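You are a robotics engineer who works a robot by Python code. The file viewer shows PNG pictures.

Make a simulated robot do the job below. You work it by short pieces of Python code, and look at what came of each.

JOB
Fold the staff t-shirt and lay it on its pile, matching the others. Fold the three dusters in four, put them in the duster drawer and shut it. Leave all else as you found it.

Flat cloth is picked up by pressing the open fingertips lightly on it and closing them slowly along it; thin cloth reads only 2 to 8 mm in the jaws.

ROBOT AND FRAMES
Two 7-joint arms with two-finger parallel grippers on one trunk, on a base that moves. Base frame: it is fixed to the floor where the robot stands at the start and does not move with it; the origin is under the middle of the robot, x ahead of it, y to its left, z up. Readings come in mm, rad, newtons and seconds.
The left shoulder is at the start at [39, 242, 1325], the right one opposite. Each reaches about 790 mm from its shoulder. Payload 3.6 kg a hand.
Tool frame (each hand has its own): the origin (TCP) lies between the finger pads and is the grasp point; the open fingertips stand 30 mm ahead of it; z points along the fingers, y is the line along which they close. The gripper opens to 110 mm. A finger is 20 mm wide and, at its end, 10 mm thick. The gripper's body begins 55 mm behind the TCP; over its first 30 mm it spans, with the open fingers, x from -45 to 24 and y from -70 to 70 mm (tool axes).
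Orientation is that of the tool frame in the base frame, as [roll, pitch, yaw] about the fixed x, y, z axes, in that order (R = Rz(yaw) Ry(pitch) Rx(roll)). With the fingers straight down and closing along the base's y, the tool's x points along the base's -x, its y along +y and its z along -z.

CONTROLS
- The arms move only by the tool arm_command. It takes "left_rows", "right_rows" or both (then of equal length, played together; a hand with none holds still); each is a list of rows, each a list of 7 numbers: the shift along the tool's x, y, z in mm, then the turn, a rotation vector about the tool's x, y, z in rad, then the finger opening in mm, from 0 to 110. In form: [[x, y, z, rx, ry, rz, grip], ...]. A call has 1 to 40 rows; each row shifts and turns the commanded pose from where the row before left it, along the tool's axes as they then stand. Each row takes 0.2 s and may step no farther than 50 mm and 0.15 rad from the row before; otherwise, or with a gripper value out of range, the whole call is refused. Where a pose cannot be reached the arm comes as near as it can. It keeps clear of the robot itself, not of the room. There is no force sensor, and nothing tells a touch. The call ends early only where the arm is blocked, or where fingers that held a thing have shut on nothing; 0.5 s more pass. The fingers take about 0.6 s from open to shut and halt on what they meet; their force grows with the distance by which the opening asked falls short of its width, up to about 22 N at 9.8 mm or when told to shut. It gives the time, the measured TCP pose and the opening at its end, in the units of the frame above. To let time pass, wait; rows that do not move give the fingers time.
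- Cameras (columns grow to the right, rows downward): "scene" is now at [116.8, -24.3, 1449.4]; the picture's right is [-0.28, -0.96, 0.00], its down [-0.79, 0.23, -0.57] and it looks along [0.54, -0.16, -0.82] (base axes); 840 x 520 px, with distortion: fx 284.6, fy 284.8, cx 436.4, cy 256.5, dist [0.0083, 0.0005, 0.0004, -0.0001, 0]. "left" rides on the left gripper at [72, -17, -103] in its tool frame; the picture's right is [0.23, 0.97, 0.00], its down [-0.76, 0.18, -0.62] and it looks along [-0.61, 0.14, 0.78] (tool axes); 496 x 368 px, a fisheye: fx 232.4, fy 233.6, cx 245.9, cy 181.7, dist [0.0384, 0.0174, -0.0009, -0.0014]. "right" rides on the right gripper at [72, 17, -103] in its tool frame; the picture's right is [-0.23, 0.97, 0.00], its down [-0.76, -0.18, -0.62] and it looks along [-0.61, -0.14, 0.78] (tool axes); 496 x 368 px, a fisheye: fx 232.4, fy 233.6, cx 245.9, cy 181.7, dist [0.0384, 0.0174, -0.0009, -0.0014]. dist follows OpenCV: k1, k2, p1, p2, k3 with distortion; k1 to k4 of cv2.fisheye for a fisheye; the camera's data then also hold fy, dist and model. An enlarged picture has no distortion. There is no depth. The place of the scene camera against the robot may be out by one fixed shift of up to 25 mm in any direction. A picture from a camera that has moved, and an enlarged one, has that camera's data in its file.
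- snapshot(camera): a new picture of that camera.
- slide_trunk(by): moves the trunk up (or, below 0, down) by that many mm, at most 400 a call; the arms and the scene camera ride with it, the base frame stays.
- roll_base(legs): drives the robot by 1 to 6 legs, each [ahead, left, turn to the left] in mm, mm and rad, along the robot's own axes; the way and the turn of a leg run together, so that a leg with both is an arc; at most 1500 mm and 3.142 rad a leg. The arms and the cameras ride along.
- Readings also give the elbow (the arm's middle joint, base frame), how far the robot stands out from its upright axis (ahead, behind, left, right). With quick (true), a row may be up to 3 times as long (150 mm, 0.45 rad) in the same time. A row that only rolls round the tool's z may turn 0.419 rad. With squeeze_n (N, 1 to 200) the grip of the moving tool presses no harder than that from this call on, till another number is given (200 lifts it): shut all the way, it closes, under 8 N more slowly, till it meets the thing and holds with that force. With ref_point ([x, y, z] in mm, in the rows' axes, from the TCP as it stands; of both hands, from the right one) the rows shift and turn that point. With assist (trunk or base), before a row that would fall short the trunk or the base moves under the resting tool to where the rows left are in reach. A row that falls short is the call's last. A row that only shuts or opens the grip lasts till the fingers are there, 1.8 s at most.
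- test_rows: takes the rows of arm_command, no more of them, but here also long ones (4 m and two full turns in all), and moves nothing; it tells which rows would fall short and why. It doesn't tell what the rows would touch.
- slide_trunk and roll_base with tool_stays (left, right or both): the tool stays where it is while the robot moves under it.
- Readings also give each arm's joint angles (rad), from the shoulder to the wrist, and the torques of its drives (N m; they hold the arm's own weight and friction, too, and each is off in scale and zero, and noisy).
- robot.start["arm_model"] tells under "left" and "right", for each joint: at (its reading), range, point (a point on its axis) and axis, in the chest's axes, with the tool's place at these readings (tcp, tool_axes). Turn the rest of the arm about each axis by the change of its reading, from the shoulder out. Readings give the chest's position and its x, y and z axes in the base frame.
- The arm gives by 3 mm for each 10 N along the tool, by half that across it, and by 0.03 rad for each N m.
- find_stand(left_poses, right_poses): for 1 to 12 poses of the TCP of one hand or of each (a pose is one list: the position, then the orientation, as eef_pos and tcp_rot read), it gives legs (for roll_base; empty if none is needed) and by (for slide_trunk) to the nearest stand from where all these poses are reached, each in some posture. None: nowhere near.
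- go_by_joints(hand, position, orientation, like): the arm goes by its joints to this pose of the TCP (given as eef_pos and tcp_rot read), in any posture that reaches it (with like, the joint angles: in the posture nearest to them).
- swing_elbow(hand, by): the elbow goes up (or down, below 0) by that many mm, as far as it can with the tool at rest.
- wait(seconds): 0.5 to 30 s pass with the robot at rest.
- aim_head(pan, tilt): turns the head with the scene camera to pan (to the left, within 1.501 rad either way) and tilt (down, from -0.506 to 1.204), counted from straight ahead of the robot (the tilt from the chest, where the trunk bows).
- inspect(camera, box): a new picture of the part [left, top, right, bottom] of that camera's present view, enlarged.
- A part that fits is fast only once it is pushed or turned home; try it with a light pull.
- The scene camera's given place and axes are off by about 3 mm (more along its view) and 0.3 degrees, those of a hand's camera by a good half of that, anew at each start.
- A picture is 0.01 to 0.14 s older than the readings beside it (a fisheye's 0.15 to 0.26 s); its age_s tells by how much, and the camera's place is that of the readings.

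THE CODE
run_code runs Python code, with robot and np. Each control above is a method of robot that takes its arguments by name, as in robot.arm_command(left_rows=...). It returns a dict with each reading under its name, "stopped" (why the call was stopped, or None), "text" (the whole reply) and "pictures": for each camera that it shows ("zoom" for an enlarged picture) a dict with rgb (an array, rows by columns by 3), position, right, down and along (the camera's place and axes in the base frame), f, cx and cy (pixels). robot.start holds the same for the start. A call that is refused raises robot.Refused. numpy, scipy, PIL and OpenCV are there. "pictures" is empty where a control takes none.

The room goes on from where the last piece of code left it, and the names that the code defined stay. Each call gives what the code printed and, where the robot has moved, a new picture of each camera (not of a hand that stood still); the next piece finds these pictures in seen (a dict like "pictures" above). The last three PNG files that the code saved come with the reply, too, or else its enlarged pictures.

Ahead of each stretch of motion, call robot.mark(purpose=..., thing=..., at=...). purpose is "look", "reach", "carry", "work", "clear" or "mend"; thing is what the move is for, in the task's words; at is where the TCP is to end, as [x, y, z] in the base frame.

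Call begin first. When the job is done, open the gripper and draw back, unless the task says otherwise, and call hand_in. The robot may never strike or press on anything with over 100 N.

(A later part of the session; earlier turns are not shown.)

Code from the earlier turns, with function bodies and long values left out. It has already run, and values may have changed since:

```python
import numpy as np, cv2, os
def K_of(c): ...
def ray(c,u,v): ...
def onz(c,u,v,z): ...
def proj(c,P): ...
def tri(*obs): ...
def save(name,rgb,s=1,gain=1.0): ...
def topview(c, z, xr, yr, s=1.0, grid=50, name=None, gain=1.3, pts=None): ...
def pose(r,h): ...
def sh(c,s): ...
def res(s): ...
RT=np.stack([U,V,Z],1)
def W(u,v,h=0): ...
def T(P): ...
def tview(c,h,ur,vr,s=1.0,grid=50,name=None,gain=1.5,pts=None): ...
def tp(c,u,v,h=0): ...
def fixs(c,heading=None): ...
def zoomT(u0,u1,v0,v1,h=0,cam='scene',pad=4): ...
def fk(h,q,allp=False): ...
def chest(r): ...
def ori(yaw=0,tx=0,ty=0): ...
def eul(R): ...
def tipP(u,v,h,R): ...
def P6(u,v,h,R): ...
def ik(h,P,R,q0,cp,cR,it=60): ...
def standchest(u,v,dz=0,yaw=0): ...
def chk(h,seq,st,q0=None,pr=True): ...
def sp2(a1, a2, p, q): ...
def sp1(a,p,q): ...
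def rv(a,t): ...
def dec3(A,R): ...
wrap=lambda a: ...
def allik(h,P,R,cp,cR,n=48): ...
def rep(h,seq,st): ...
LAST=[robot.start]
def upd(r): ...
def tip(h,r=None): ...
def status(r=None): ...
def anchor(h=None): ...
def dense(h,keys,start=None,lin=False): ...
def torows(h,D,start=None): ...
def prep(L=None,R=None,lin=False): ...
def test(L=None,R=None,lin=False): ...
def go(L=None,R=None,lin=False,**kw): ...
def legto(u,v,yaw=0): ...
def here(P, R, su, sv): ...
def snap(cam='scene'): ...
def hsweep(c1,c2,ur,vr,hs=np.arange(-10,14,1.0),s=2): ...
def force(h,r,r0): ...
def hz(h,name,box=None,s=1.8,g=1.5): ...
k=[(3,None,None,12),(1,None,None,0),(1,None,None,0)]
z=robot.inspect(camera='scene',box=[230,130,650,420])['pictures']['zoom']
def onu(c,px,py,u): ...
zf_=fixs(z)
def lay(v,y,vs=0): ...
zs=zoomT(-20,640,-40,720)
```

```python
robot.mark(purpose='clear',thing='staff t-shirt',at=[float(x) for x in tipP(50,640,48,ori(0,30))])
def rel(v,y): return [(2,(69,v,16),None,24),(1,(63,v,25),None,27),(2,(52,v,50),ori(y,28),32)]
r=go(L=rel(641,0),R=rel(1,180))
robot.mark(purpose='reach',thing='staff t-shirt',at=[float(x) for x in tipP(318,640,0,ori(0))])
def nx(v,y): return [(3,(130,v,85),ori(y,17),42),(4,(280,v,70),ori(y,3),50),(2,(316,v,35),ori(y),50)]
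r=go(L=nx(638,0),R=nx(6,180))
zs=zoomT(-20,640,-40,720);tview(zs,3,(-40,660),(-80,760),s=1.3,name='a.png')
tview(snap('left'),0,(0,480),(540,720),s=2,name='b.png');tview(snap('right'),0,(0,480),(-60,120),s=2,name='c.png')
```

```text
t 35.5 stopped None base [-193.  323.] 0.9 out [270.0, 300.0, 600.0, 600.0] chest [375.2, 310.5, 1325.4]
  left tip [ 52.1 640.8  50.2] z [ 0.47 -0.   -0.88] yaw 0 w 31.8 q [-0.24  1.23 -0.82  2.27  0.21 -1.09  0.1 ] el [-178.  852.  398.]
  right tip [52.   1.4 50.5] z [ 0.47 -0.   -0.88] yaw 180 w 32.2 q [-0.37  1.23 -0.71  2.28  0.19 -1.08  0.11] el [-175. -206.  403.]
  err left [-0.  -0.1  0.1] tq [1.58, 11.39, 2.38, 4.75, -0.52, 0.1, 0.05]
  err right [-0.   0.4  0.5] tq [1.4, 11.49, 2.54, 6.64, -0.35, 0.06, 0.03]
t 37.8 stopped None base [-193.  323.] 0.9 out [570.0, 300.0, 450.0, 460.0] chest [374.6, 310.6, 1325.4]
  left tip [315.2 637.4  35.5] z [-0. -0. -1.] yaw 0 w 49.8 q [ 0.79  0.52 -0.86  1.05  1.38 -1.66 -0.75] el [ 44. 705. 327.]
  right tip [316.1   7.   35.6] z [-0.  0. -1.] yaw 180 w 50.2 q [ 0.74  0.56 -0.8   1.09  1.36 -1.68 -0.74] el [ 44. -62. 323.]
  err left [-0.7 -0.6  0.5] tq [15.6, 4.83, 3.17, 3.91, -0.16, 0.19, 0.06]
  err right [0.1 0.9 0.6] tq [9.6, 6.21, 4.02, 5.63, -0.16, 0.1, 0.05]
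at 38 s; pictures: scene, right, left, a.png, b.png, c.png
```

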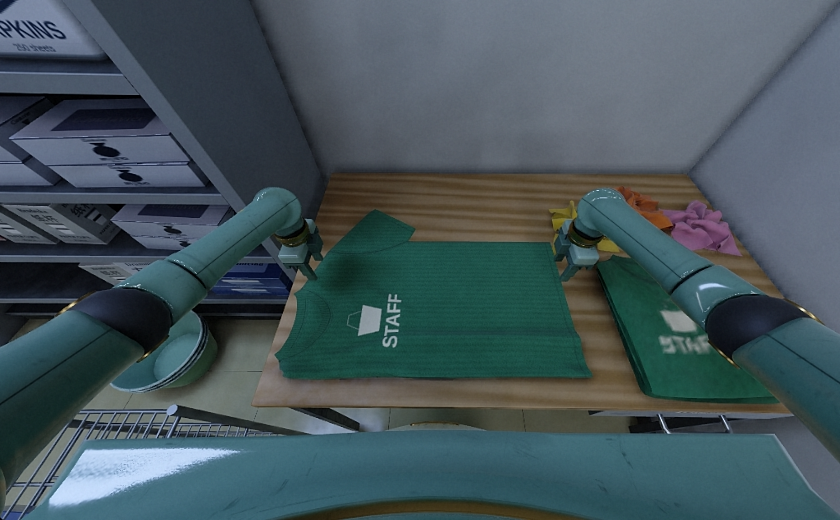

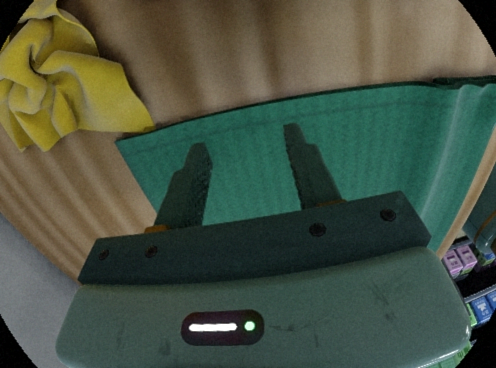

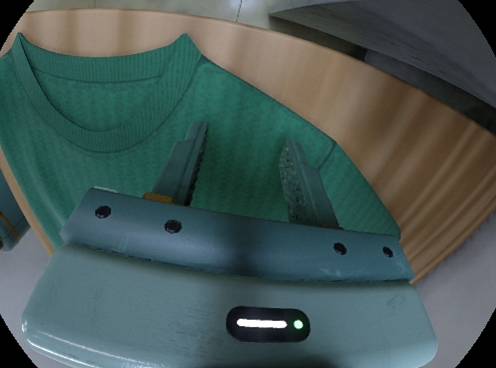

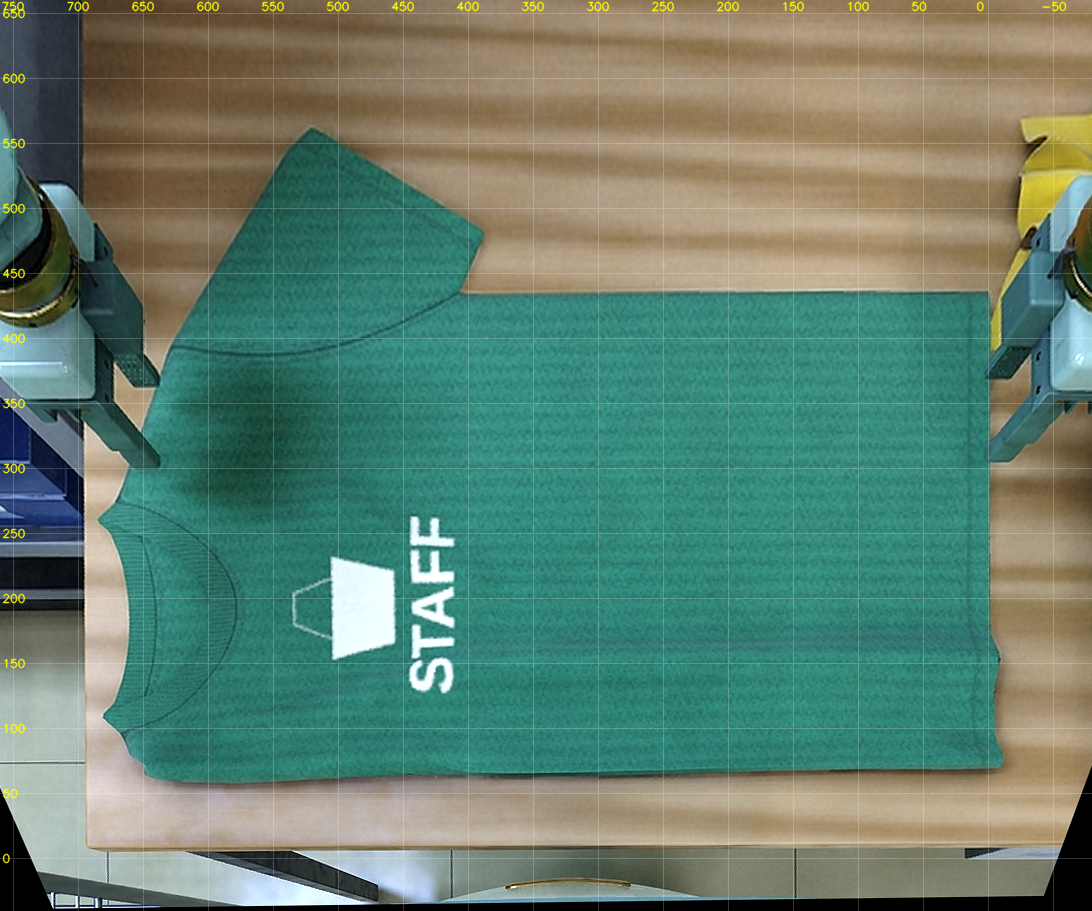

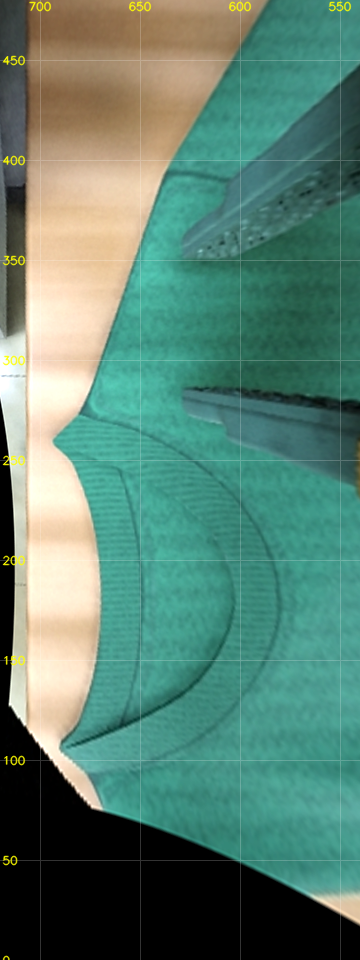

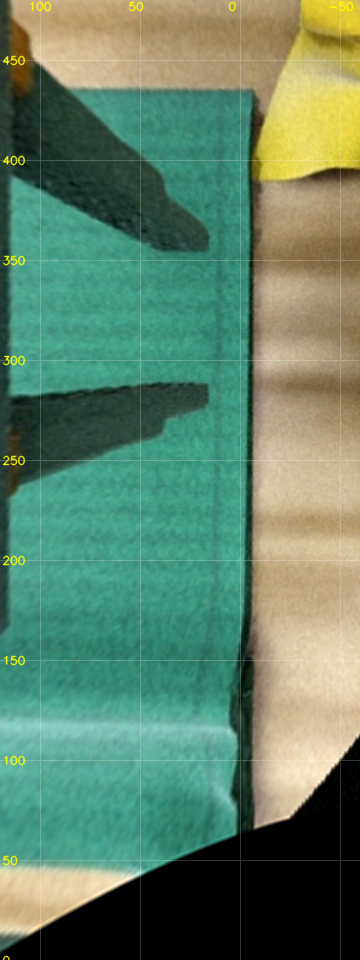

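```python
r0=LAST[0]
def pinch(u,v,h,n=6): return [(2,(u,v,h+9),None,None),(2,(u,v,h),None,None),(1,(u,v,h-0.3),None,None),(n-1,(u,v,h+0.6),None,13),(1,(u,v,h+0.8),None,0),(2,(u,v,h+1.2),None,0)]
def top(v,y): return [(3,(312,v,50),ori(y,-2),None),(4,(240,v,155),ori(y,-9),None),(4,(140,v,222),ori(y,-15),None),(3,(88,v,232),ori(y,-17),None)]
def down(v,y): return [(2,(108,v,208),ori(y,-17),None),(5,(205,v,112),ori(y,-15),None),(4,(275,v,40),ori(y,-12),None),(3,(303,v,11),ori(y,-10),None)]
test(L=pinch(318,639,-3.5)+top(641,0)+down(641,0),R=pinch(322,8,-5)+top(5,180)+down(5,180))
r=go(L=pinch(318,639,-3.5),R=pinch(322,8,-5))
for h in('left','right'):print(h,force(h,r,r0))
hz('left','b.png',s=1.2);hz('right','c.png',s=1.2);
```

```text
Traceback (most recent call last):
  File "code24", line 6, in <module>
    test(L=pinch(318,639,-3.5)+top(641,0)+down(641,0),R=pinch(322,8,-5)+top(5,180)+down(5,180))
    ~~~~^^^^^^^^^^^^^^^^^^^^^^^^^^^^^^^^^^^^^^^^^^^^^^^^^^^^^^^^^^^^^^^^^^^^^^^^^^^^^^^^^^^^^^^
  File "code12", line 44, in test
    D,rows=prep(L,R,lin);t=robot.test_rows(**rows);print(len(list(rows.values())[0]),'rows:',t['text']);return t
                           ~~~~~~~~~~~~~~~^^^^^^^^
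Refused: the rows must be a list of 1 to 40 entries
at 38 s; pictures: none, as the robot has not moved
```

```python
test(L=[(1,(318,639,0),None,None)]+top(641,0)+down(641,0),R=[(1,(322,8,0),None,None)]+top(5,180)+down(5,180))
r=go(L=pinch(318,639,-3.5),R=pinch(322,8,-5))
for h in('left','right'):print(h,force(h,r,r0))
hz('left','b.png',s=1.2);hz('right','c.png',s=1.2);
```

```text
29 rows: every row is in reach
t 46.6 stopped None base [-193.  323.] 0.9 out [580.0, 300.0, 430.0, 440.0] chest [374.5, 310.5, 1325.4]
  left tip [318.5 638.8  -0.6] z [-0. -0. -1.] yaw 0 w 4.8 q [ 0.79  0.45 -0.87  0.86  1.3  -1.52 -0.89] el [ 52. 683. 320.]
  right tip [322.1   8.6  -2. ] z [-0.   -0.01 -1.  ] yaw 180 w 4.8 q [ 0.76  0.46 -0.82  0.88  1.28 -1.54 -0.87] el [ 55. -36. 317.]
  err left [ 0.6 -0.1  1.7] tq [13.08, 3.87, 2.12, 2.3, -0.17, 0.09, 0.03]
  err right [0.2 0.8 1.8] tq [8.65, 4.52, 2.59, 3.8, -0.18, 0.13, 0.03]
left [0.2 0.2 5.7]
right [-1.  -0.6  4.9]
at 47 s; pictures: scene, right, left, b.png, c.png
```

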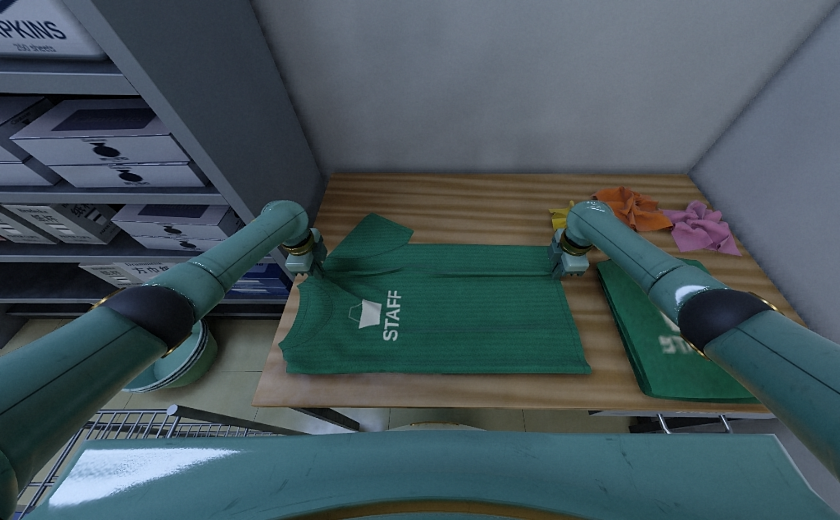

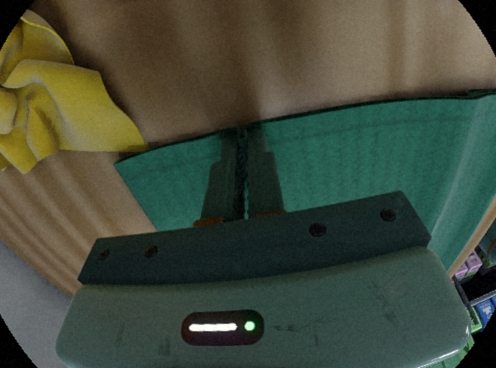

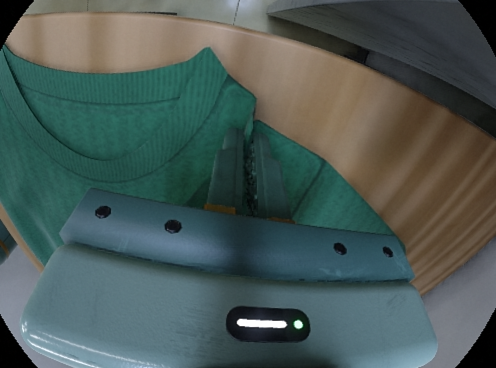

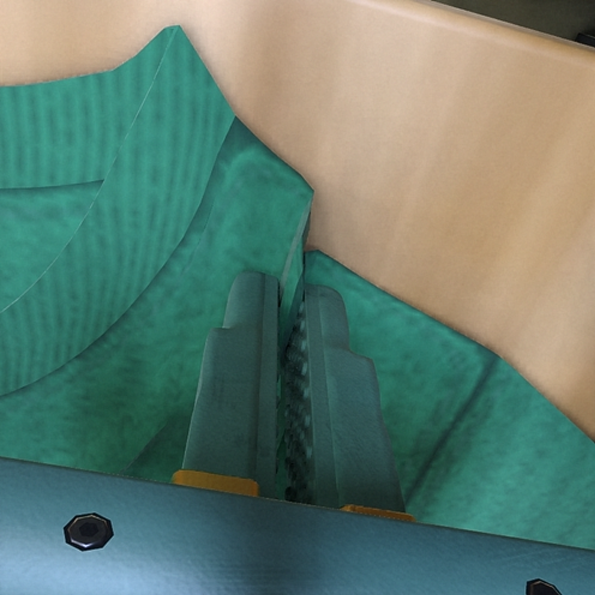

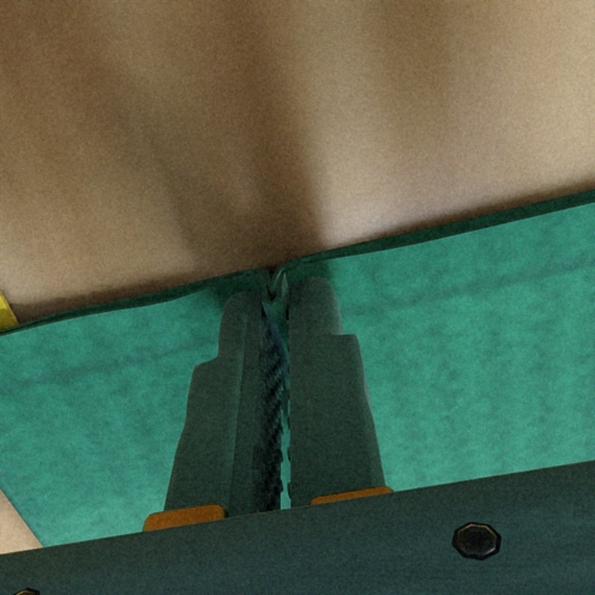

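```python
zs=zoomT(-20,640,-40,720);tview(zs,12,(-40,560),(-80,760),s=1.2,name='b.png')
robot.mark(purpose='work',thing='staff t-shirt',at=[float(x) for x in tipP(303,640,11,ori(0,-10))])
r=go(L=top(641,0),R=top(5,180))
z=robot.inspect(camera='scene',box=[190,130,690,440])['pictures']['zoom'];save('a.png',z['rgb'],1.5,1.6)
```

```text
t 49.9 stopped None base [-193.  323.] 0.9 out [400.0, 300.0, 600.0, 600.0] chest [375.1, 310.4, 1325.1]
  left tip [ 87.8 640.6 231.5] z [-0.29 -0.   -0.96] yaw 0 w 4.4 q [ 0.9   1.2  -1.02  2.19  2.31 -2.22  0.14] el [-50. 849. 444.]
  right tip [ 88.4   5.8 232. ] z [-0.29 -0.   -0.96] yaw -180 w 4.4 q [ 0.8   1.23 -0.93  2.22  2.31 -2.23  0.16] el [ -48. -203.  443.]
  err left [-0.3 -0.4 -0.5] tq [10.07, 6.94, 4.21, 1.32, 0.16, 0.03, 0.02]
  err right [0.3 0.9 0. ] tq [6.23, 8.4, 4.86, 1.6, 0.15, -0.16, 0.02]
at 50 s; pictures: scene, right, left, b.png, a.png
```

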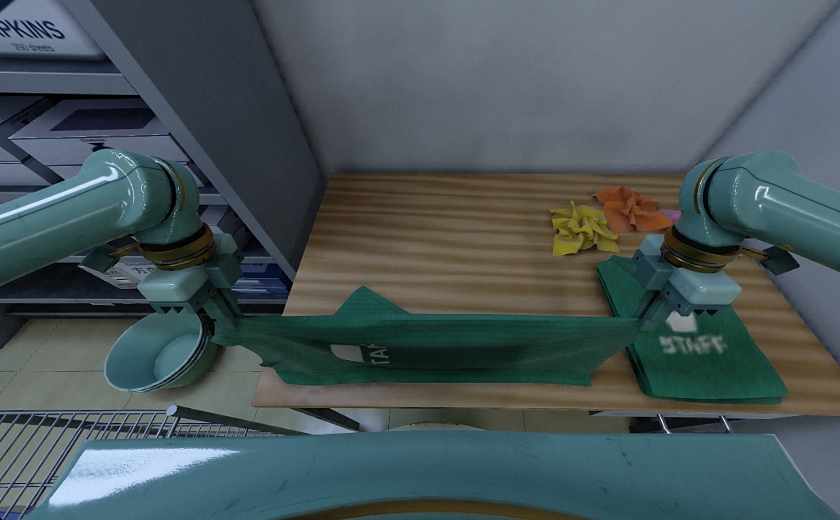

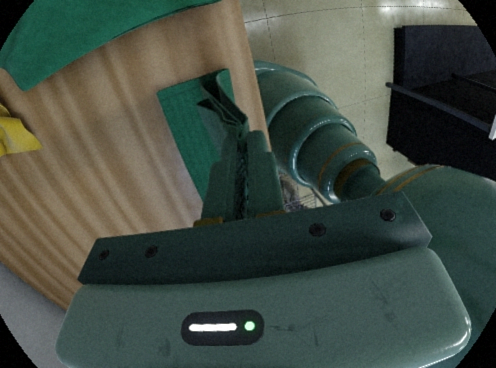

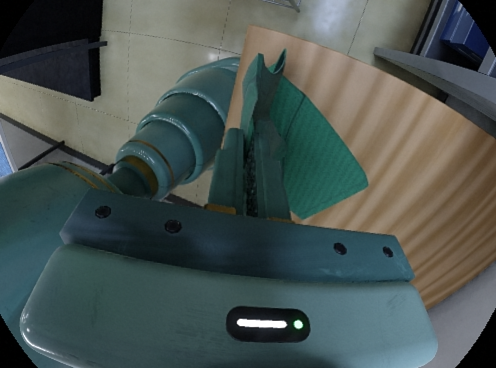

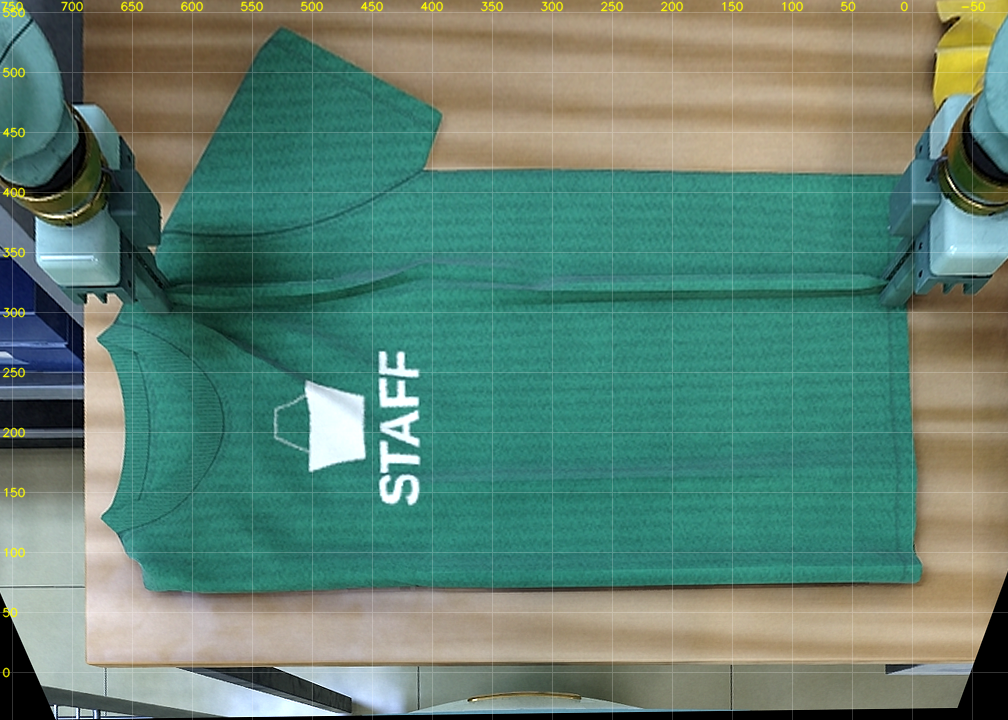

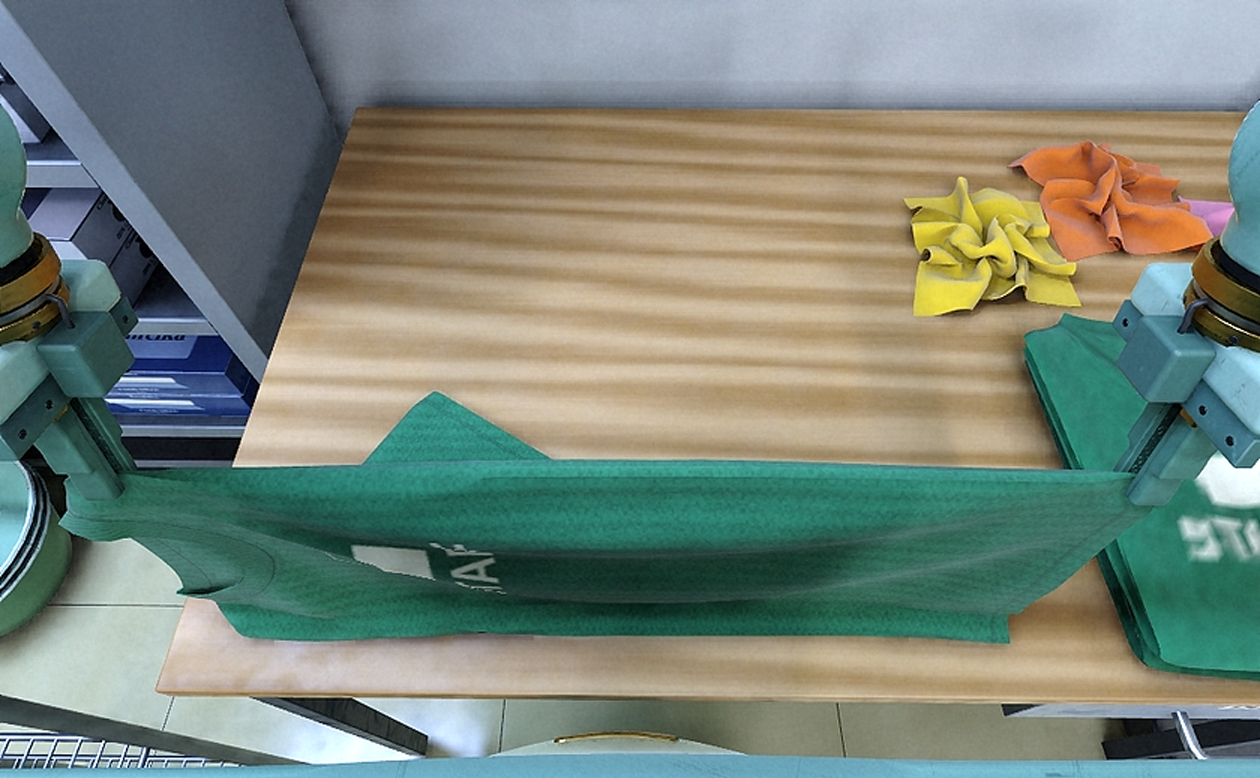

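```python
za=hz('left','b.png',box=[220,30,390,230],s=2,g=1.8);zb_=hz('right','c.png',box=[140,50,280,220],s=2,g=2.2)
tview(snap('left'),3,(0,400),(380,720),s=2,name='a.png');
```

```text
at 52 s; pictures: b.png, c.png, a.png
```

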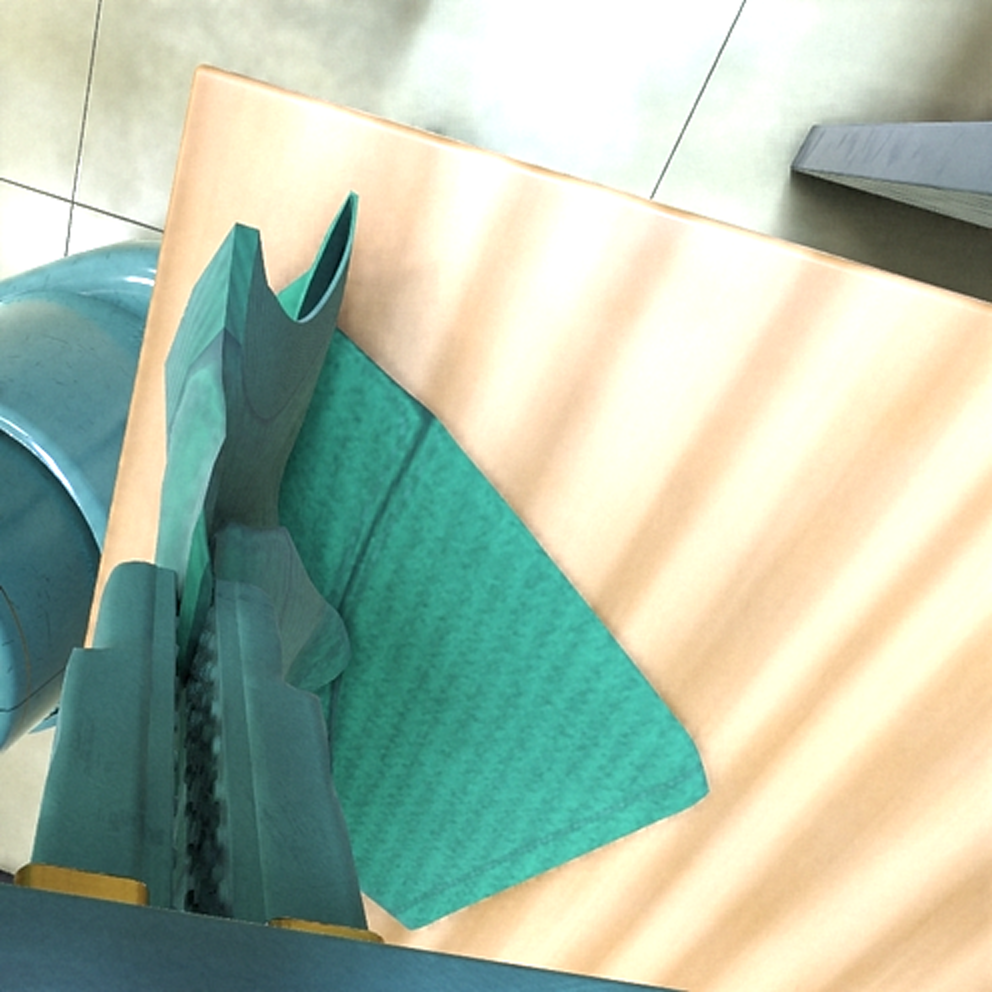

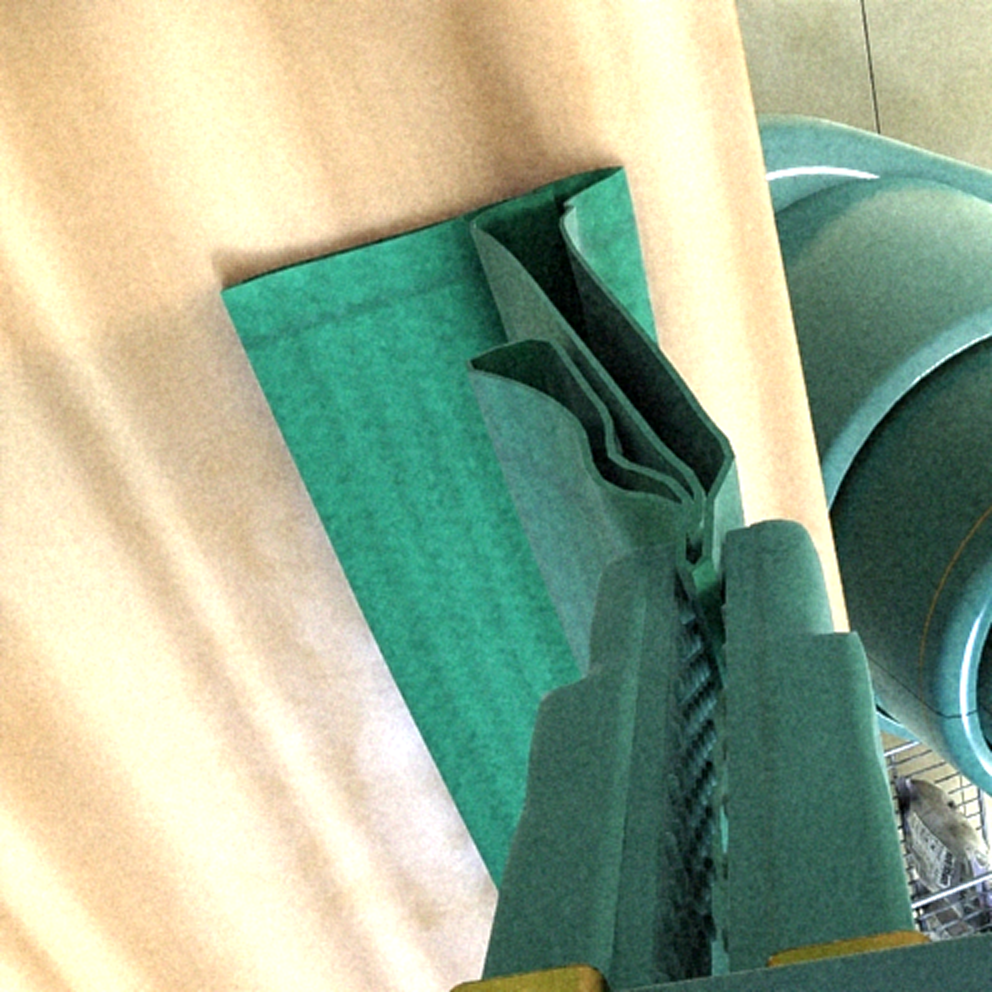

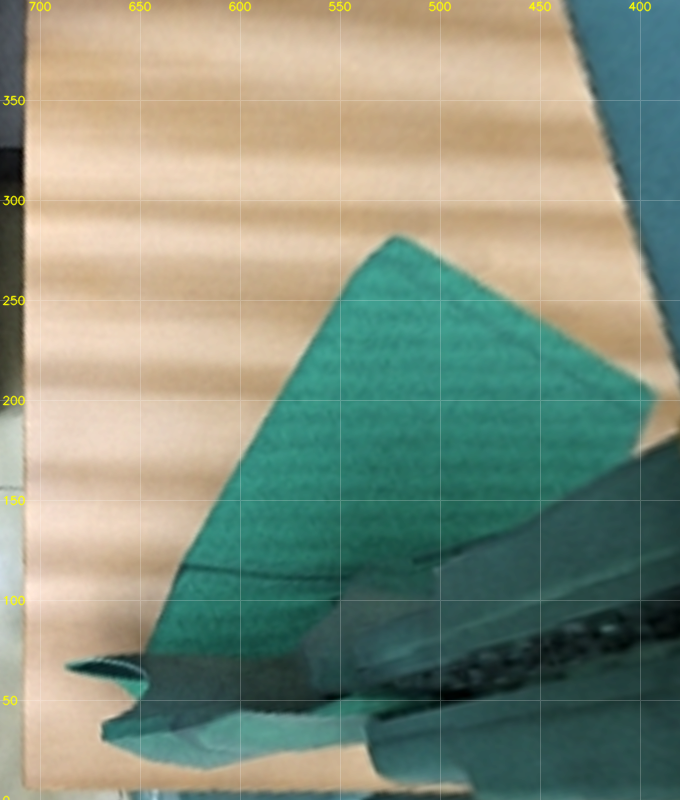

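```python
def down(v,y): return [(2,(115,v,216),ori(y,-17),None),(5,(208,v,122),ori(y,-15),None),(4,(272,v,48),ori(y,-12),None),(3,(303,v,12),ori(y,-10),None)]
r=go(L=down(641,0),R=down(5,180))
zs=zoomT(-20,500,-40,720);tview(zs,15,(-40,500),(-80,760),s=1.3,name='a.png')
hz('left','b.png',box=[30,20,400,230],s=1.6,g=1.6);hz('right','c.png',box=[150,40,496,220],s=1.6,g=2.0);
```

```text
t 55.1 stopped None base [-193.  323.] 0.9 out [600.0, 300.0, 410.0, 430.0] chest [375.3, 310.5, 1325.4]
  left tip [302.4 641.1  12. ] z [-0.17 -0.   -0.98] yaw 0 w 4.6 q [ 0.87  0.39 -0.87  0.72  1.42 -1.73 -0.87] el [ 71. 666. 333.]
  right tip [303.    4.6  12.1] z [-0.17  0.   -0.98] yaw 180 w 4.6 q [ 0.83  0.43 -0.82  0.78  1.42 -1.76 -0.84] el [ 70. -26. 328.]
  err left [-0.6  0.1 -0. ] tq [17.05, 3.99, 2.6, 3.51, -0.17, 0.08, 0.04]
  err right [ 0.  -0.4  0.1] tq [10.25, 5.67, 2.89, 5.19, -0.18, -0.1, 0.06]
at 55 s; pictures: scene, right, left, a.png, b.png, c.png
```

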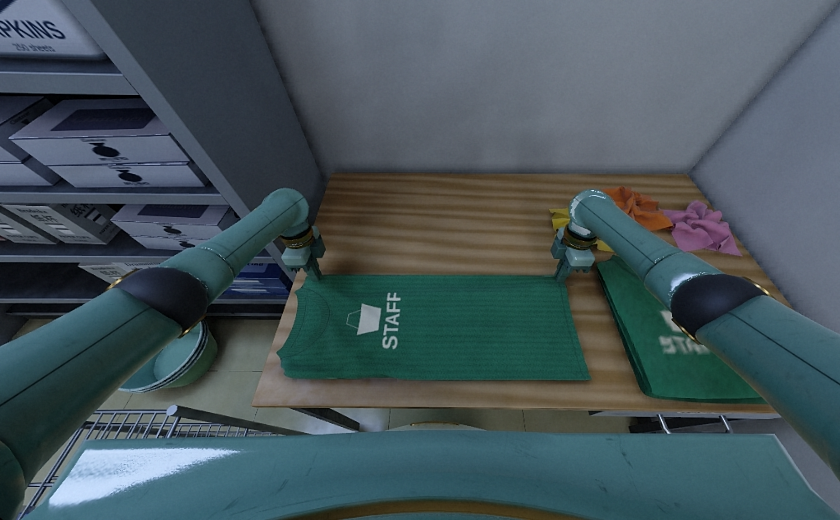

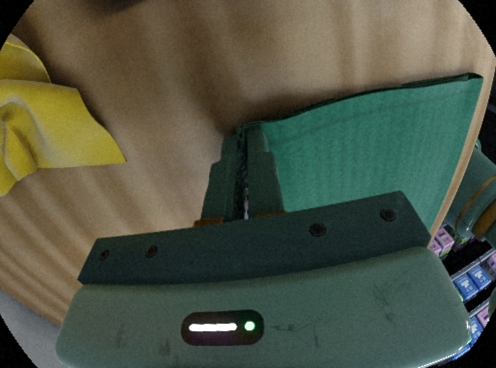

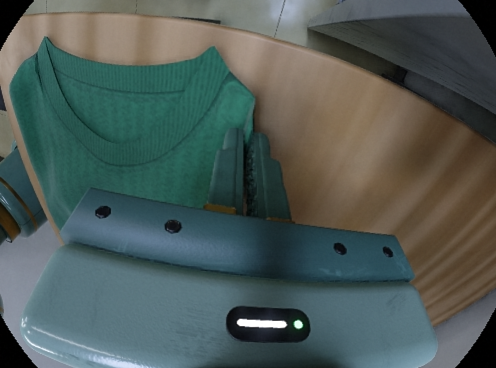

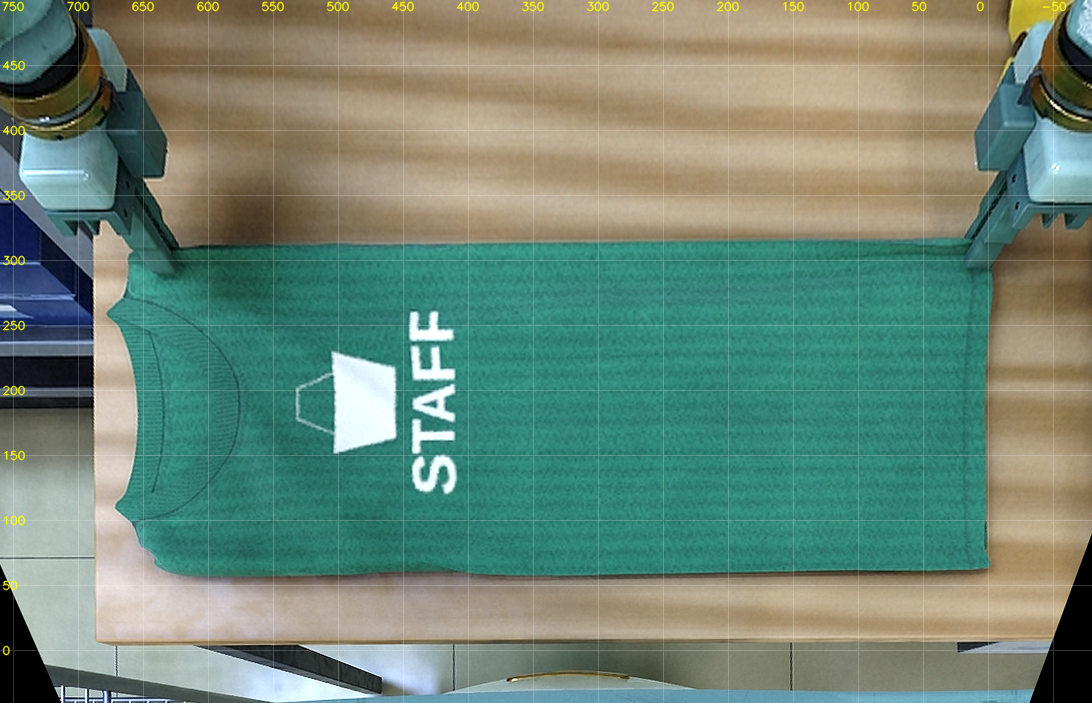

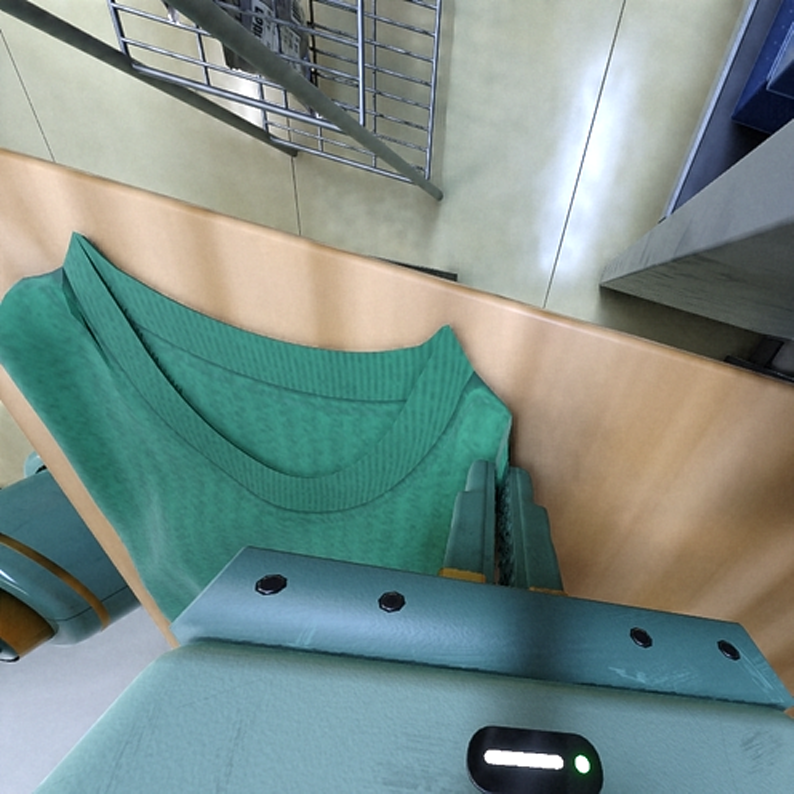

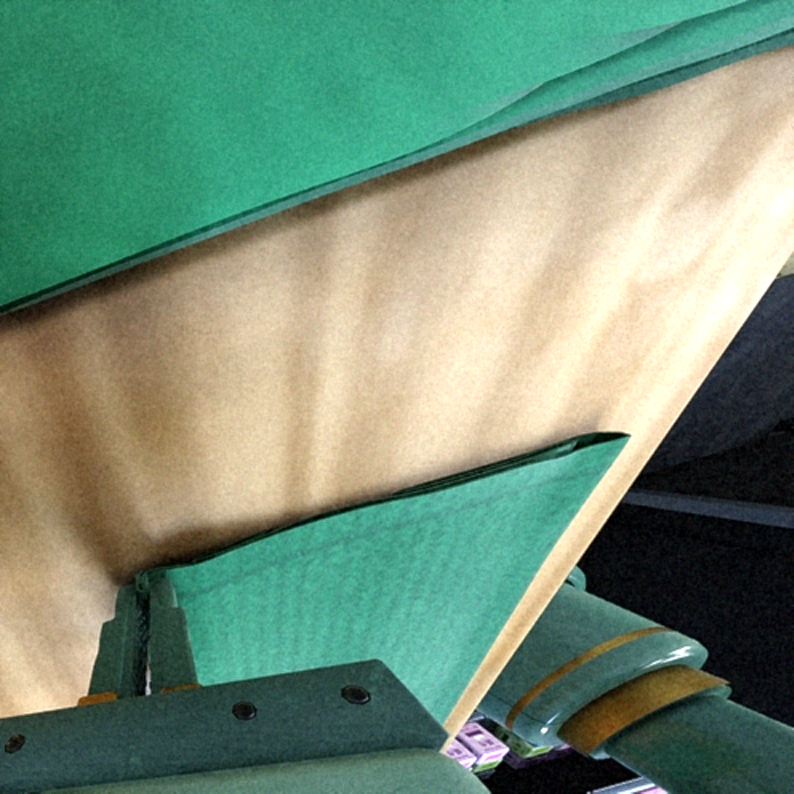

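```python
def relf(v,y): return [(2,(304,v,15),None,26),(1,(309,v,24),None,30),(2,(316,v,52),ori(y,-7),36)]
Lk=[(5,(230,520,95),ori(35),50),(5,(110,350,85),ori(78),64),(3,(82,320,40),ori(90),66)]
Rk=[(5,(300,110,90),ori(215),50),(5,(292,280,80),ori(258),64),(3,(294,320,40),ori(270),66)]
test(L=relf(641,0)+Lk+[(2,(82,320,0),None,None)],R=relf(5,180)+Rk+[(2,(294,320,0),None,None)])
def best(h,u,v,hh,R,st,j3=-0.85):
    s,D=allik(h,tipP(u,v,hh,R),R,*st);s=[x for x in s if x[0][5]<0 and abs(x[0][2])<1.9]
    if not s: return f'{h[0]} D={D:.0f} none'
    x=min(s,key=lambda x:abs(x[0][2]-j3)+3*max(0,0.3-x[1]));g=[T(y[2])[1] for y in s if y[1]>0.2]
    return f'{h[0]} D={D:.0f} m={x[1]:.2f} q{x[0].round(1)} el{T(x[2]).round()} v-range {np.round([min(g),max(g)]) if g else None}'
for su,sv,yw in((-290,-60,-10),(-270,-20,-15),(-300,-100,0),(-260,-30,-25)):
    st=standchest(su,sv,0,yw);print(su,sv,yw)
    for u,hh,t in((350,375,30),(200,195,30),(45,48,35)):
        print('  ',best('left',u,-126,hh,ori(0,t),st));print('  ',best('right',u,-338,hh,ori(180,t),st))
```

```text
!! step left_rows 48.62955948538516 0.15009831567151236
!! step right_rows 39.75030892532402 0.15009831567151233
20 rows: every row is in reach
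-290 -60 -10
   l D=544 m=0.39 q[ 1.4 -0.  -0.9  1.1  1.3 -2.1  0.1] el[ 86.  96. 461.] v-range [ 61. 125.]
   r D=538 m=0.72 q[ 1.4  0.3 -0.9  1.1  1.4 -1.8 -0.6] el[ -15. -428.  462.] v-range [-456. -302.]
   l D=447 m=0.39 q[ 0.7 -0.  -0.9  1.7  0.8 -2.3  0.2] el[-25. 117. 278.] v-range [ 86. 163.]
   r D=410 m=1.03 q[ 0.7  0.6 -0.8  1.8  1.1 -1.7 -0.4] el[-145. -496.  329.] v-range [-540. -266.]
   l D=441 m=0.31 q[-0.  -0.1 -0.9  1.7 -0.1 -1.7 -0. ] el[-225.  125.  214.] v-range [111. 163.]
   r D=366 m=1.22 q[ 0.1  0.8 -0.9  2.   0.4 -1.2 -0.3] el[-298. -517.  296.] v-range [-559. -241.]
-270 -20 -15
   l D=531 m=0.41 q[ 1.3  0.  -0.9  1.2  1.3 -2.2  0.3] el[119. 111. 451.] v-range [ 75. 143.]
   r D=543 m=0.69 q[ 1.4  0.3 -0.9  1.1  1.4 -1.8 -0.7] el[ -23. -402.  464.] v-range [-430. -282.]
   l D=445 m=0.37 q[ 0.6 -0.  -0.9  1.7  0.8 -2.4  0.4] el[  4. 128. 276.] v-range [101. 163.]
   r D=417 m=1.04 q[ 0.7  0.6 -0.8  1.8  1.1 -1.6 -0.5] el[-162. -469.  332.] v-range [-515. -244.]
   l D=454 m=0.30 q[ 0.1 -0.1 -1.   1.6 -0.1 -1.8  0.2] el[-168.  150.  215.] v-range [130. 163.]
   r D=373 m=1.26 q[ 0.1  0.9 -0.8  2.   0.5 -1.1 -0.5] el[-320. -483.  304.] v-range [-531. -209.]
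-300 -100 0
   l D=573 m=0.21 q[ 1.4 -0.2 -0.9  0.8  1.2 -1.9 -0.2] el[ 37.  64. 486.] v-range [64. 86.]
   r D=505 m=0.93 q[ 1.3  0.5 -0.9  1.4  1.5 -1.9 -0.4] el[  10. -476.  457.] v-range [-502. -288.]
   l D=466 m=0.32 q[ 0.7 -0.1 -0.9  1.6  0.8 -2.1  0. ] el[-64.  98. 286.] v-range [ 81. 156.]
   r D=379 m=1.18 q[ 0.7  0.8 -0.9  2.   1.1 -1.7 -0.1] el[-104. -551.  357.] v-range [-572. -299.]
   l D=440 m=0.31 q[-0.  -0.1 -0.9  1.7 -0.1 -1.6 -0.2] el[-267.   95.  214.] v-range [ 77. 161.]
   r D=346 m=1.15 q[-0.   0.8 -0.8  2.1  0.3 -1.3 -0.1] el[-256. -557.  299.] v-range [-584. -287.]
-260 -30 -25
   l D=474 m=0.39 q[ 1.3  0.3 -0.9  1.5  1.6 -2.5  0.6] el[176. 127. 441.] v-range [115. 159.]
   r D=574 m=0.39 q[ 1.4 -0.  -0.9  0.8  1.3 -1.7 -0.9] el[ -35. -370.  483.] v-range [-393. -330.]
   l D=395 m=0.29 q[ 0.6  0.2 -0.9  1.9  1.1 -2.6  0.8] el[ 66. 140. 275.] v-range [ 72. 157.]
   r D=446 m=0.79 q[ 0.8  0.4 -0.9  1.7  1.1 -1.7 -0.6] el[-172. -442.  320.] v-range [-502. -275.]
   l D=425 m=0.36 q[-0.1 -0.  -0.9  1.8 -0.1 -1.9  0.3] el[-155.  153.  212.] v-range [100. 163.]
   r D=391 m=1.04 q[ 0.2  0.6 -0.8  1.9  0.6 -1.1 -0.8] el[-350. -438.  265.] v-range [-525. -215.]
at 55 s; pictures: scene
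```

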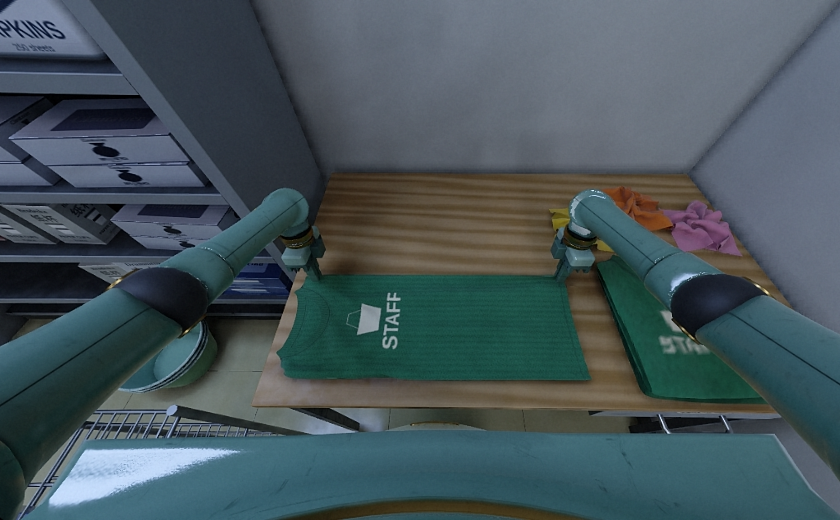

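```python
robot.mark(purpose='clear',thing='staff t-shirt',at=[float(x) for x in tipP(316,641,52,ori(0,-7))])
r=go(L=relf(641,0),R=relf(5,180))
robot.mark(purpose='reach',thing='staff t-shirt',at=[float(x) for x in tipP(82,320,0,ori(90))])
Lk=[(5,(230,520,95),ori(35),50),(6,(105,345,80),ori(79),64),(3,(82,320,40),ori(90),66)]
Rk=[(5,(300,110,90),ori(215),50),(6,(292,290,80),ori(259),64),(3,(294,320,40),ori(270),66)]
r=go(L=Lk,R=Rk)
zs=zoomT(-20,500,-40,720);tview(zs,10,(-40,500),(-80,760),s=1.3,name='a.png')
tview(snap('left'),8,(0,200),(100,560),s=2,name='b.png');tview(snap('right'),8,(180,380),(100,560),s=2,name='c.png')
```

```text
t 56.9 stopped None base [-193.  323.] 0.9 out [600.0, 300.0, 430.0, 450.0] chest [375.5, 310.2, 1325.4]
  left tip [315.6 640.5  51.3] z [-0.13  0.   -0.99] yaw 0 w 35.6 q [ 0.87  0.46 -0.84  0.91  1.47 -1.84 -0.75] el [ 65. 687. 339.]
  right tip [316.1   4.9  51.1] z [-0.12  0.   -0.99] yaw 180 w 35.6 q [ 0.83  0.5  -0.79  0.96  1.47 -1.86 -0.72] el [ 65. -47. 334.]
  err left [-0.3 -0.5 -0.7] tq [17.58, 3.07, 2.9, 3.51, -0.02, 0.08, -0.03]
  err right [ 0.1 -0.1 -0.9] tq [11.15, 4.25, 3.8, 5.21, 0.03, -0.11, 0.0]
t 60.3 stopped None base [-193.  323.] 0.9 out [590.0, 300.0, 320.0, 300.0] chest [375.3, 310.6, 1325.8]
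  left tip [ 81.6 319.9  39.9] z [ 0. -0. -1.] yaw 90 w 66.6 q [ 0.49  0.17 -1.25  1.74  1.21 -2.12  2.01] el [-16. 592. 245.]
  right tip [294.8 320.3  39.3] z [ 0. -0. -1.] yaw -90 w 64.8 q [ 0.9  -0.05 -1.13  0.87  1.24 -1.69 -1.8 ] el [ 90. 127. 327.]
  err left [-0.4 -0.  -0.1] tq [8.98, -5.33, 2.56, 5.65, -0.04, 0.22, -0.02]
  err right [ 0.7  0.4 -0.7] tq [10.28, -4.86, 3.05, 6.54, -0.14, 0.03, 0.05]
at 60 s; pictures: scene, right, left, a.png, b.png, c.png
```

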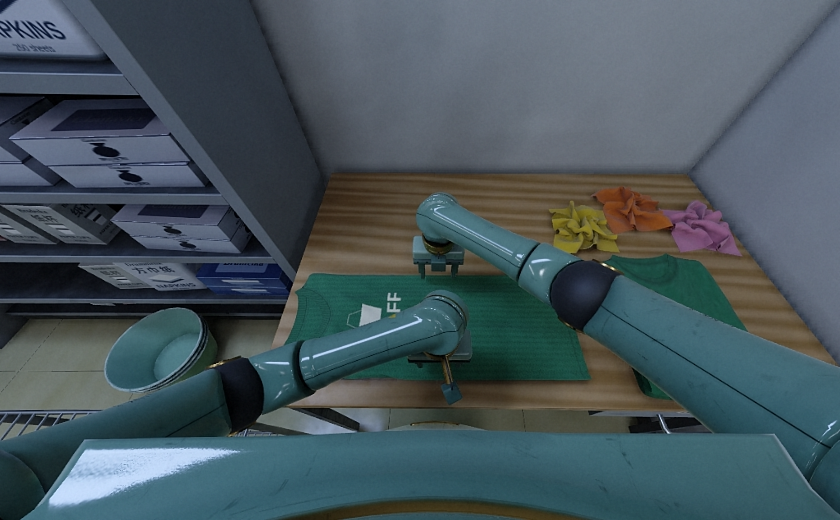

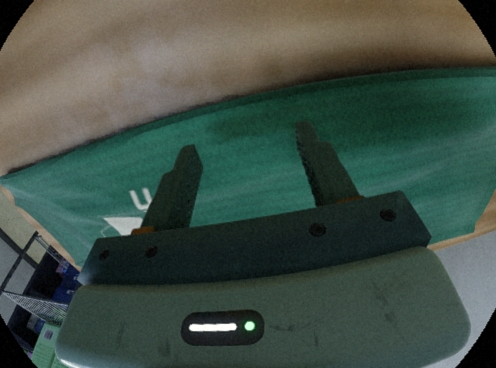

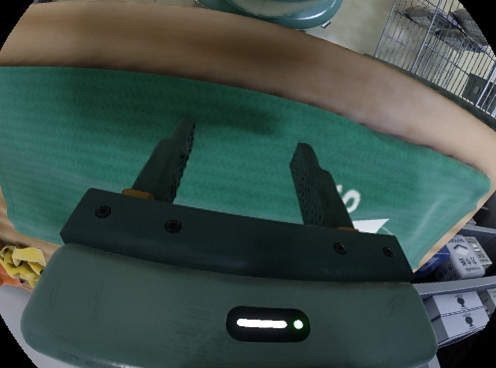

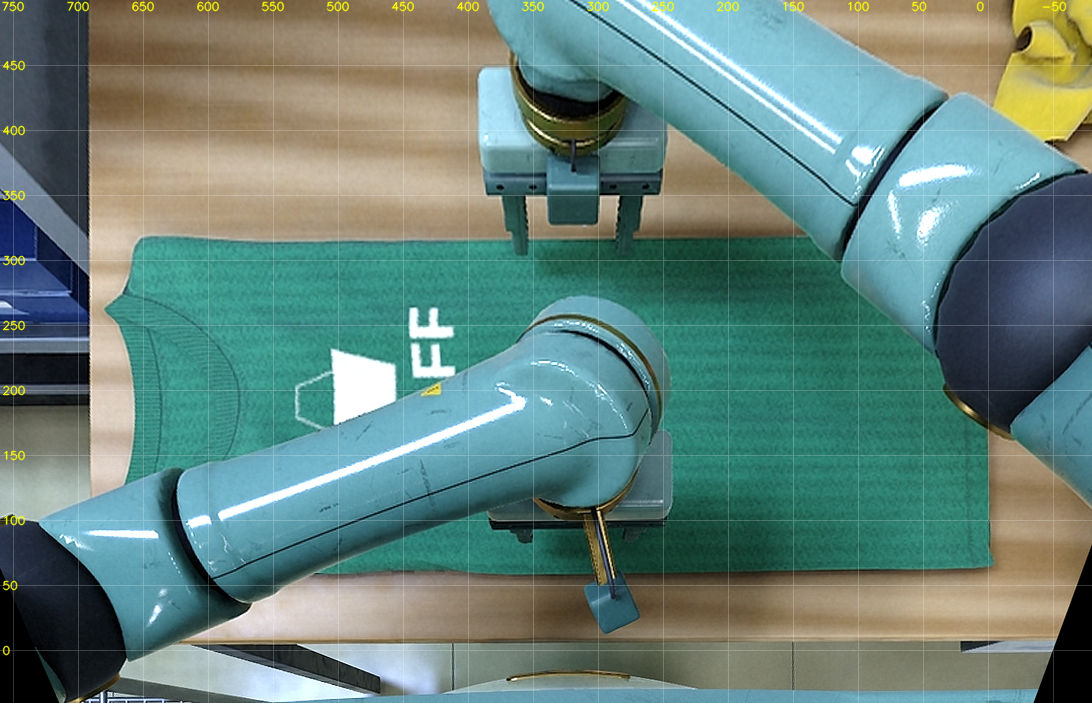

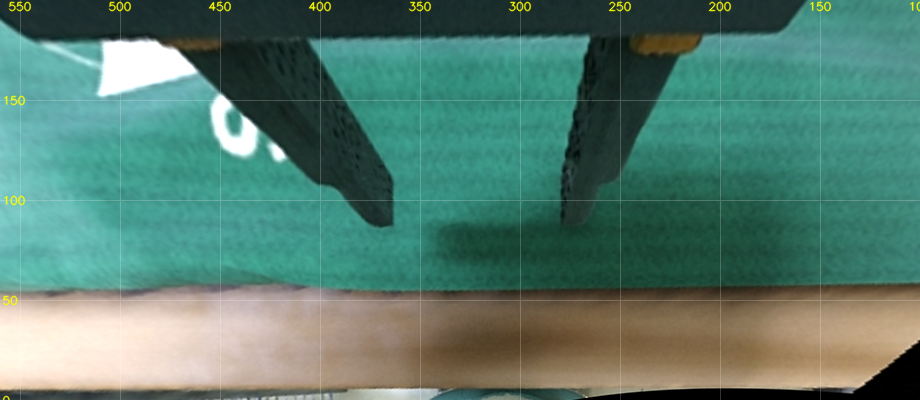

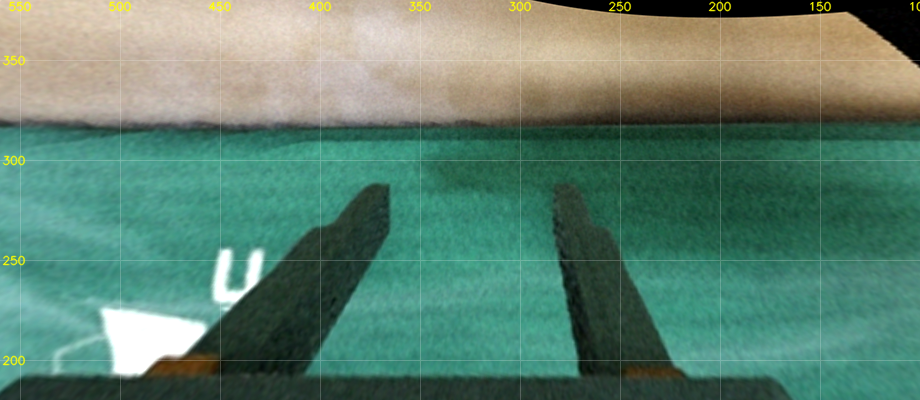

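```python
r0=LAST[0]
r=go(L=[(2,(79,321,10),None,None),(2,(79,321,-1),None,None)],R=[(2,(295,321,9),None,None),(2,(295,321,-2.5),None,None)])
for h in('left','right'):print(h,force(h,r,r0))
```

```text
t 61.6 stopped None base [-193.  323.] 0.9 out [590.0, 300.0, 330.0, 300.0] chest [374.3, 310.6, 1325.9]
  left tip [ 79.  320.9   1.5] z [ 0. -0. -1.] yaw 90 w 64.0 q [ 0.47  0.17 -1.28  1.63  1.08 -1.94  1.88] el [-24. 591. 241.]
  right tip [295.8 322.4   0.3] z [ 0.01 -0.01 -1.  ] yaw -90 w 64.6 q [ 0.9  -0.15 -1.14  0.61  1.17 -1.49 -1.97] el [ 85. 157. 330.]
  err left [-0.1 -0.   2.5] tq [6.52, -4.43, 1.67, 3.9, 0.07, 0.26, 0.03]
  err right [0.6 1.5 2.8] tq [8.15, -3.97, 1.47, 3.48, -0.14, 0.1, 0.06]
left [0.7 0.6 7.1]
right [-1.1  0.2  7.5]
at 62 s; pictures: scene, right, left
```

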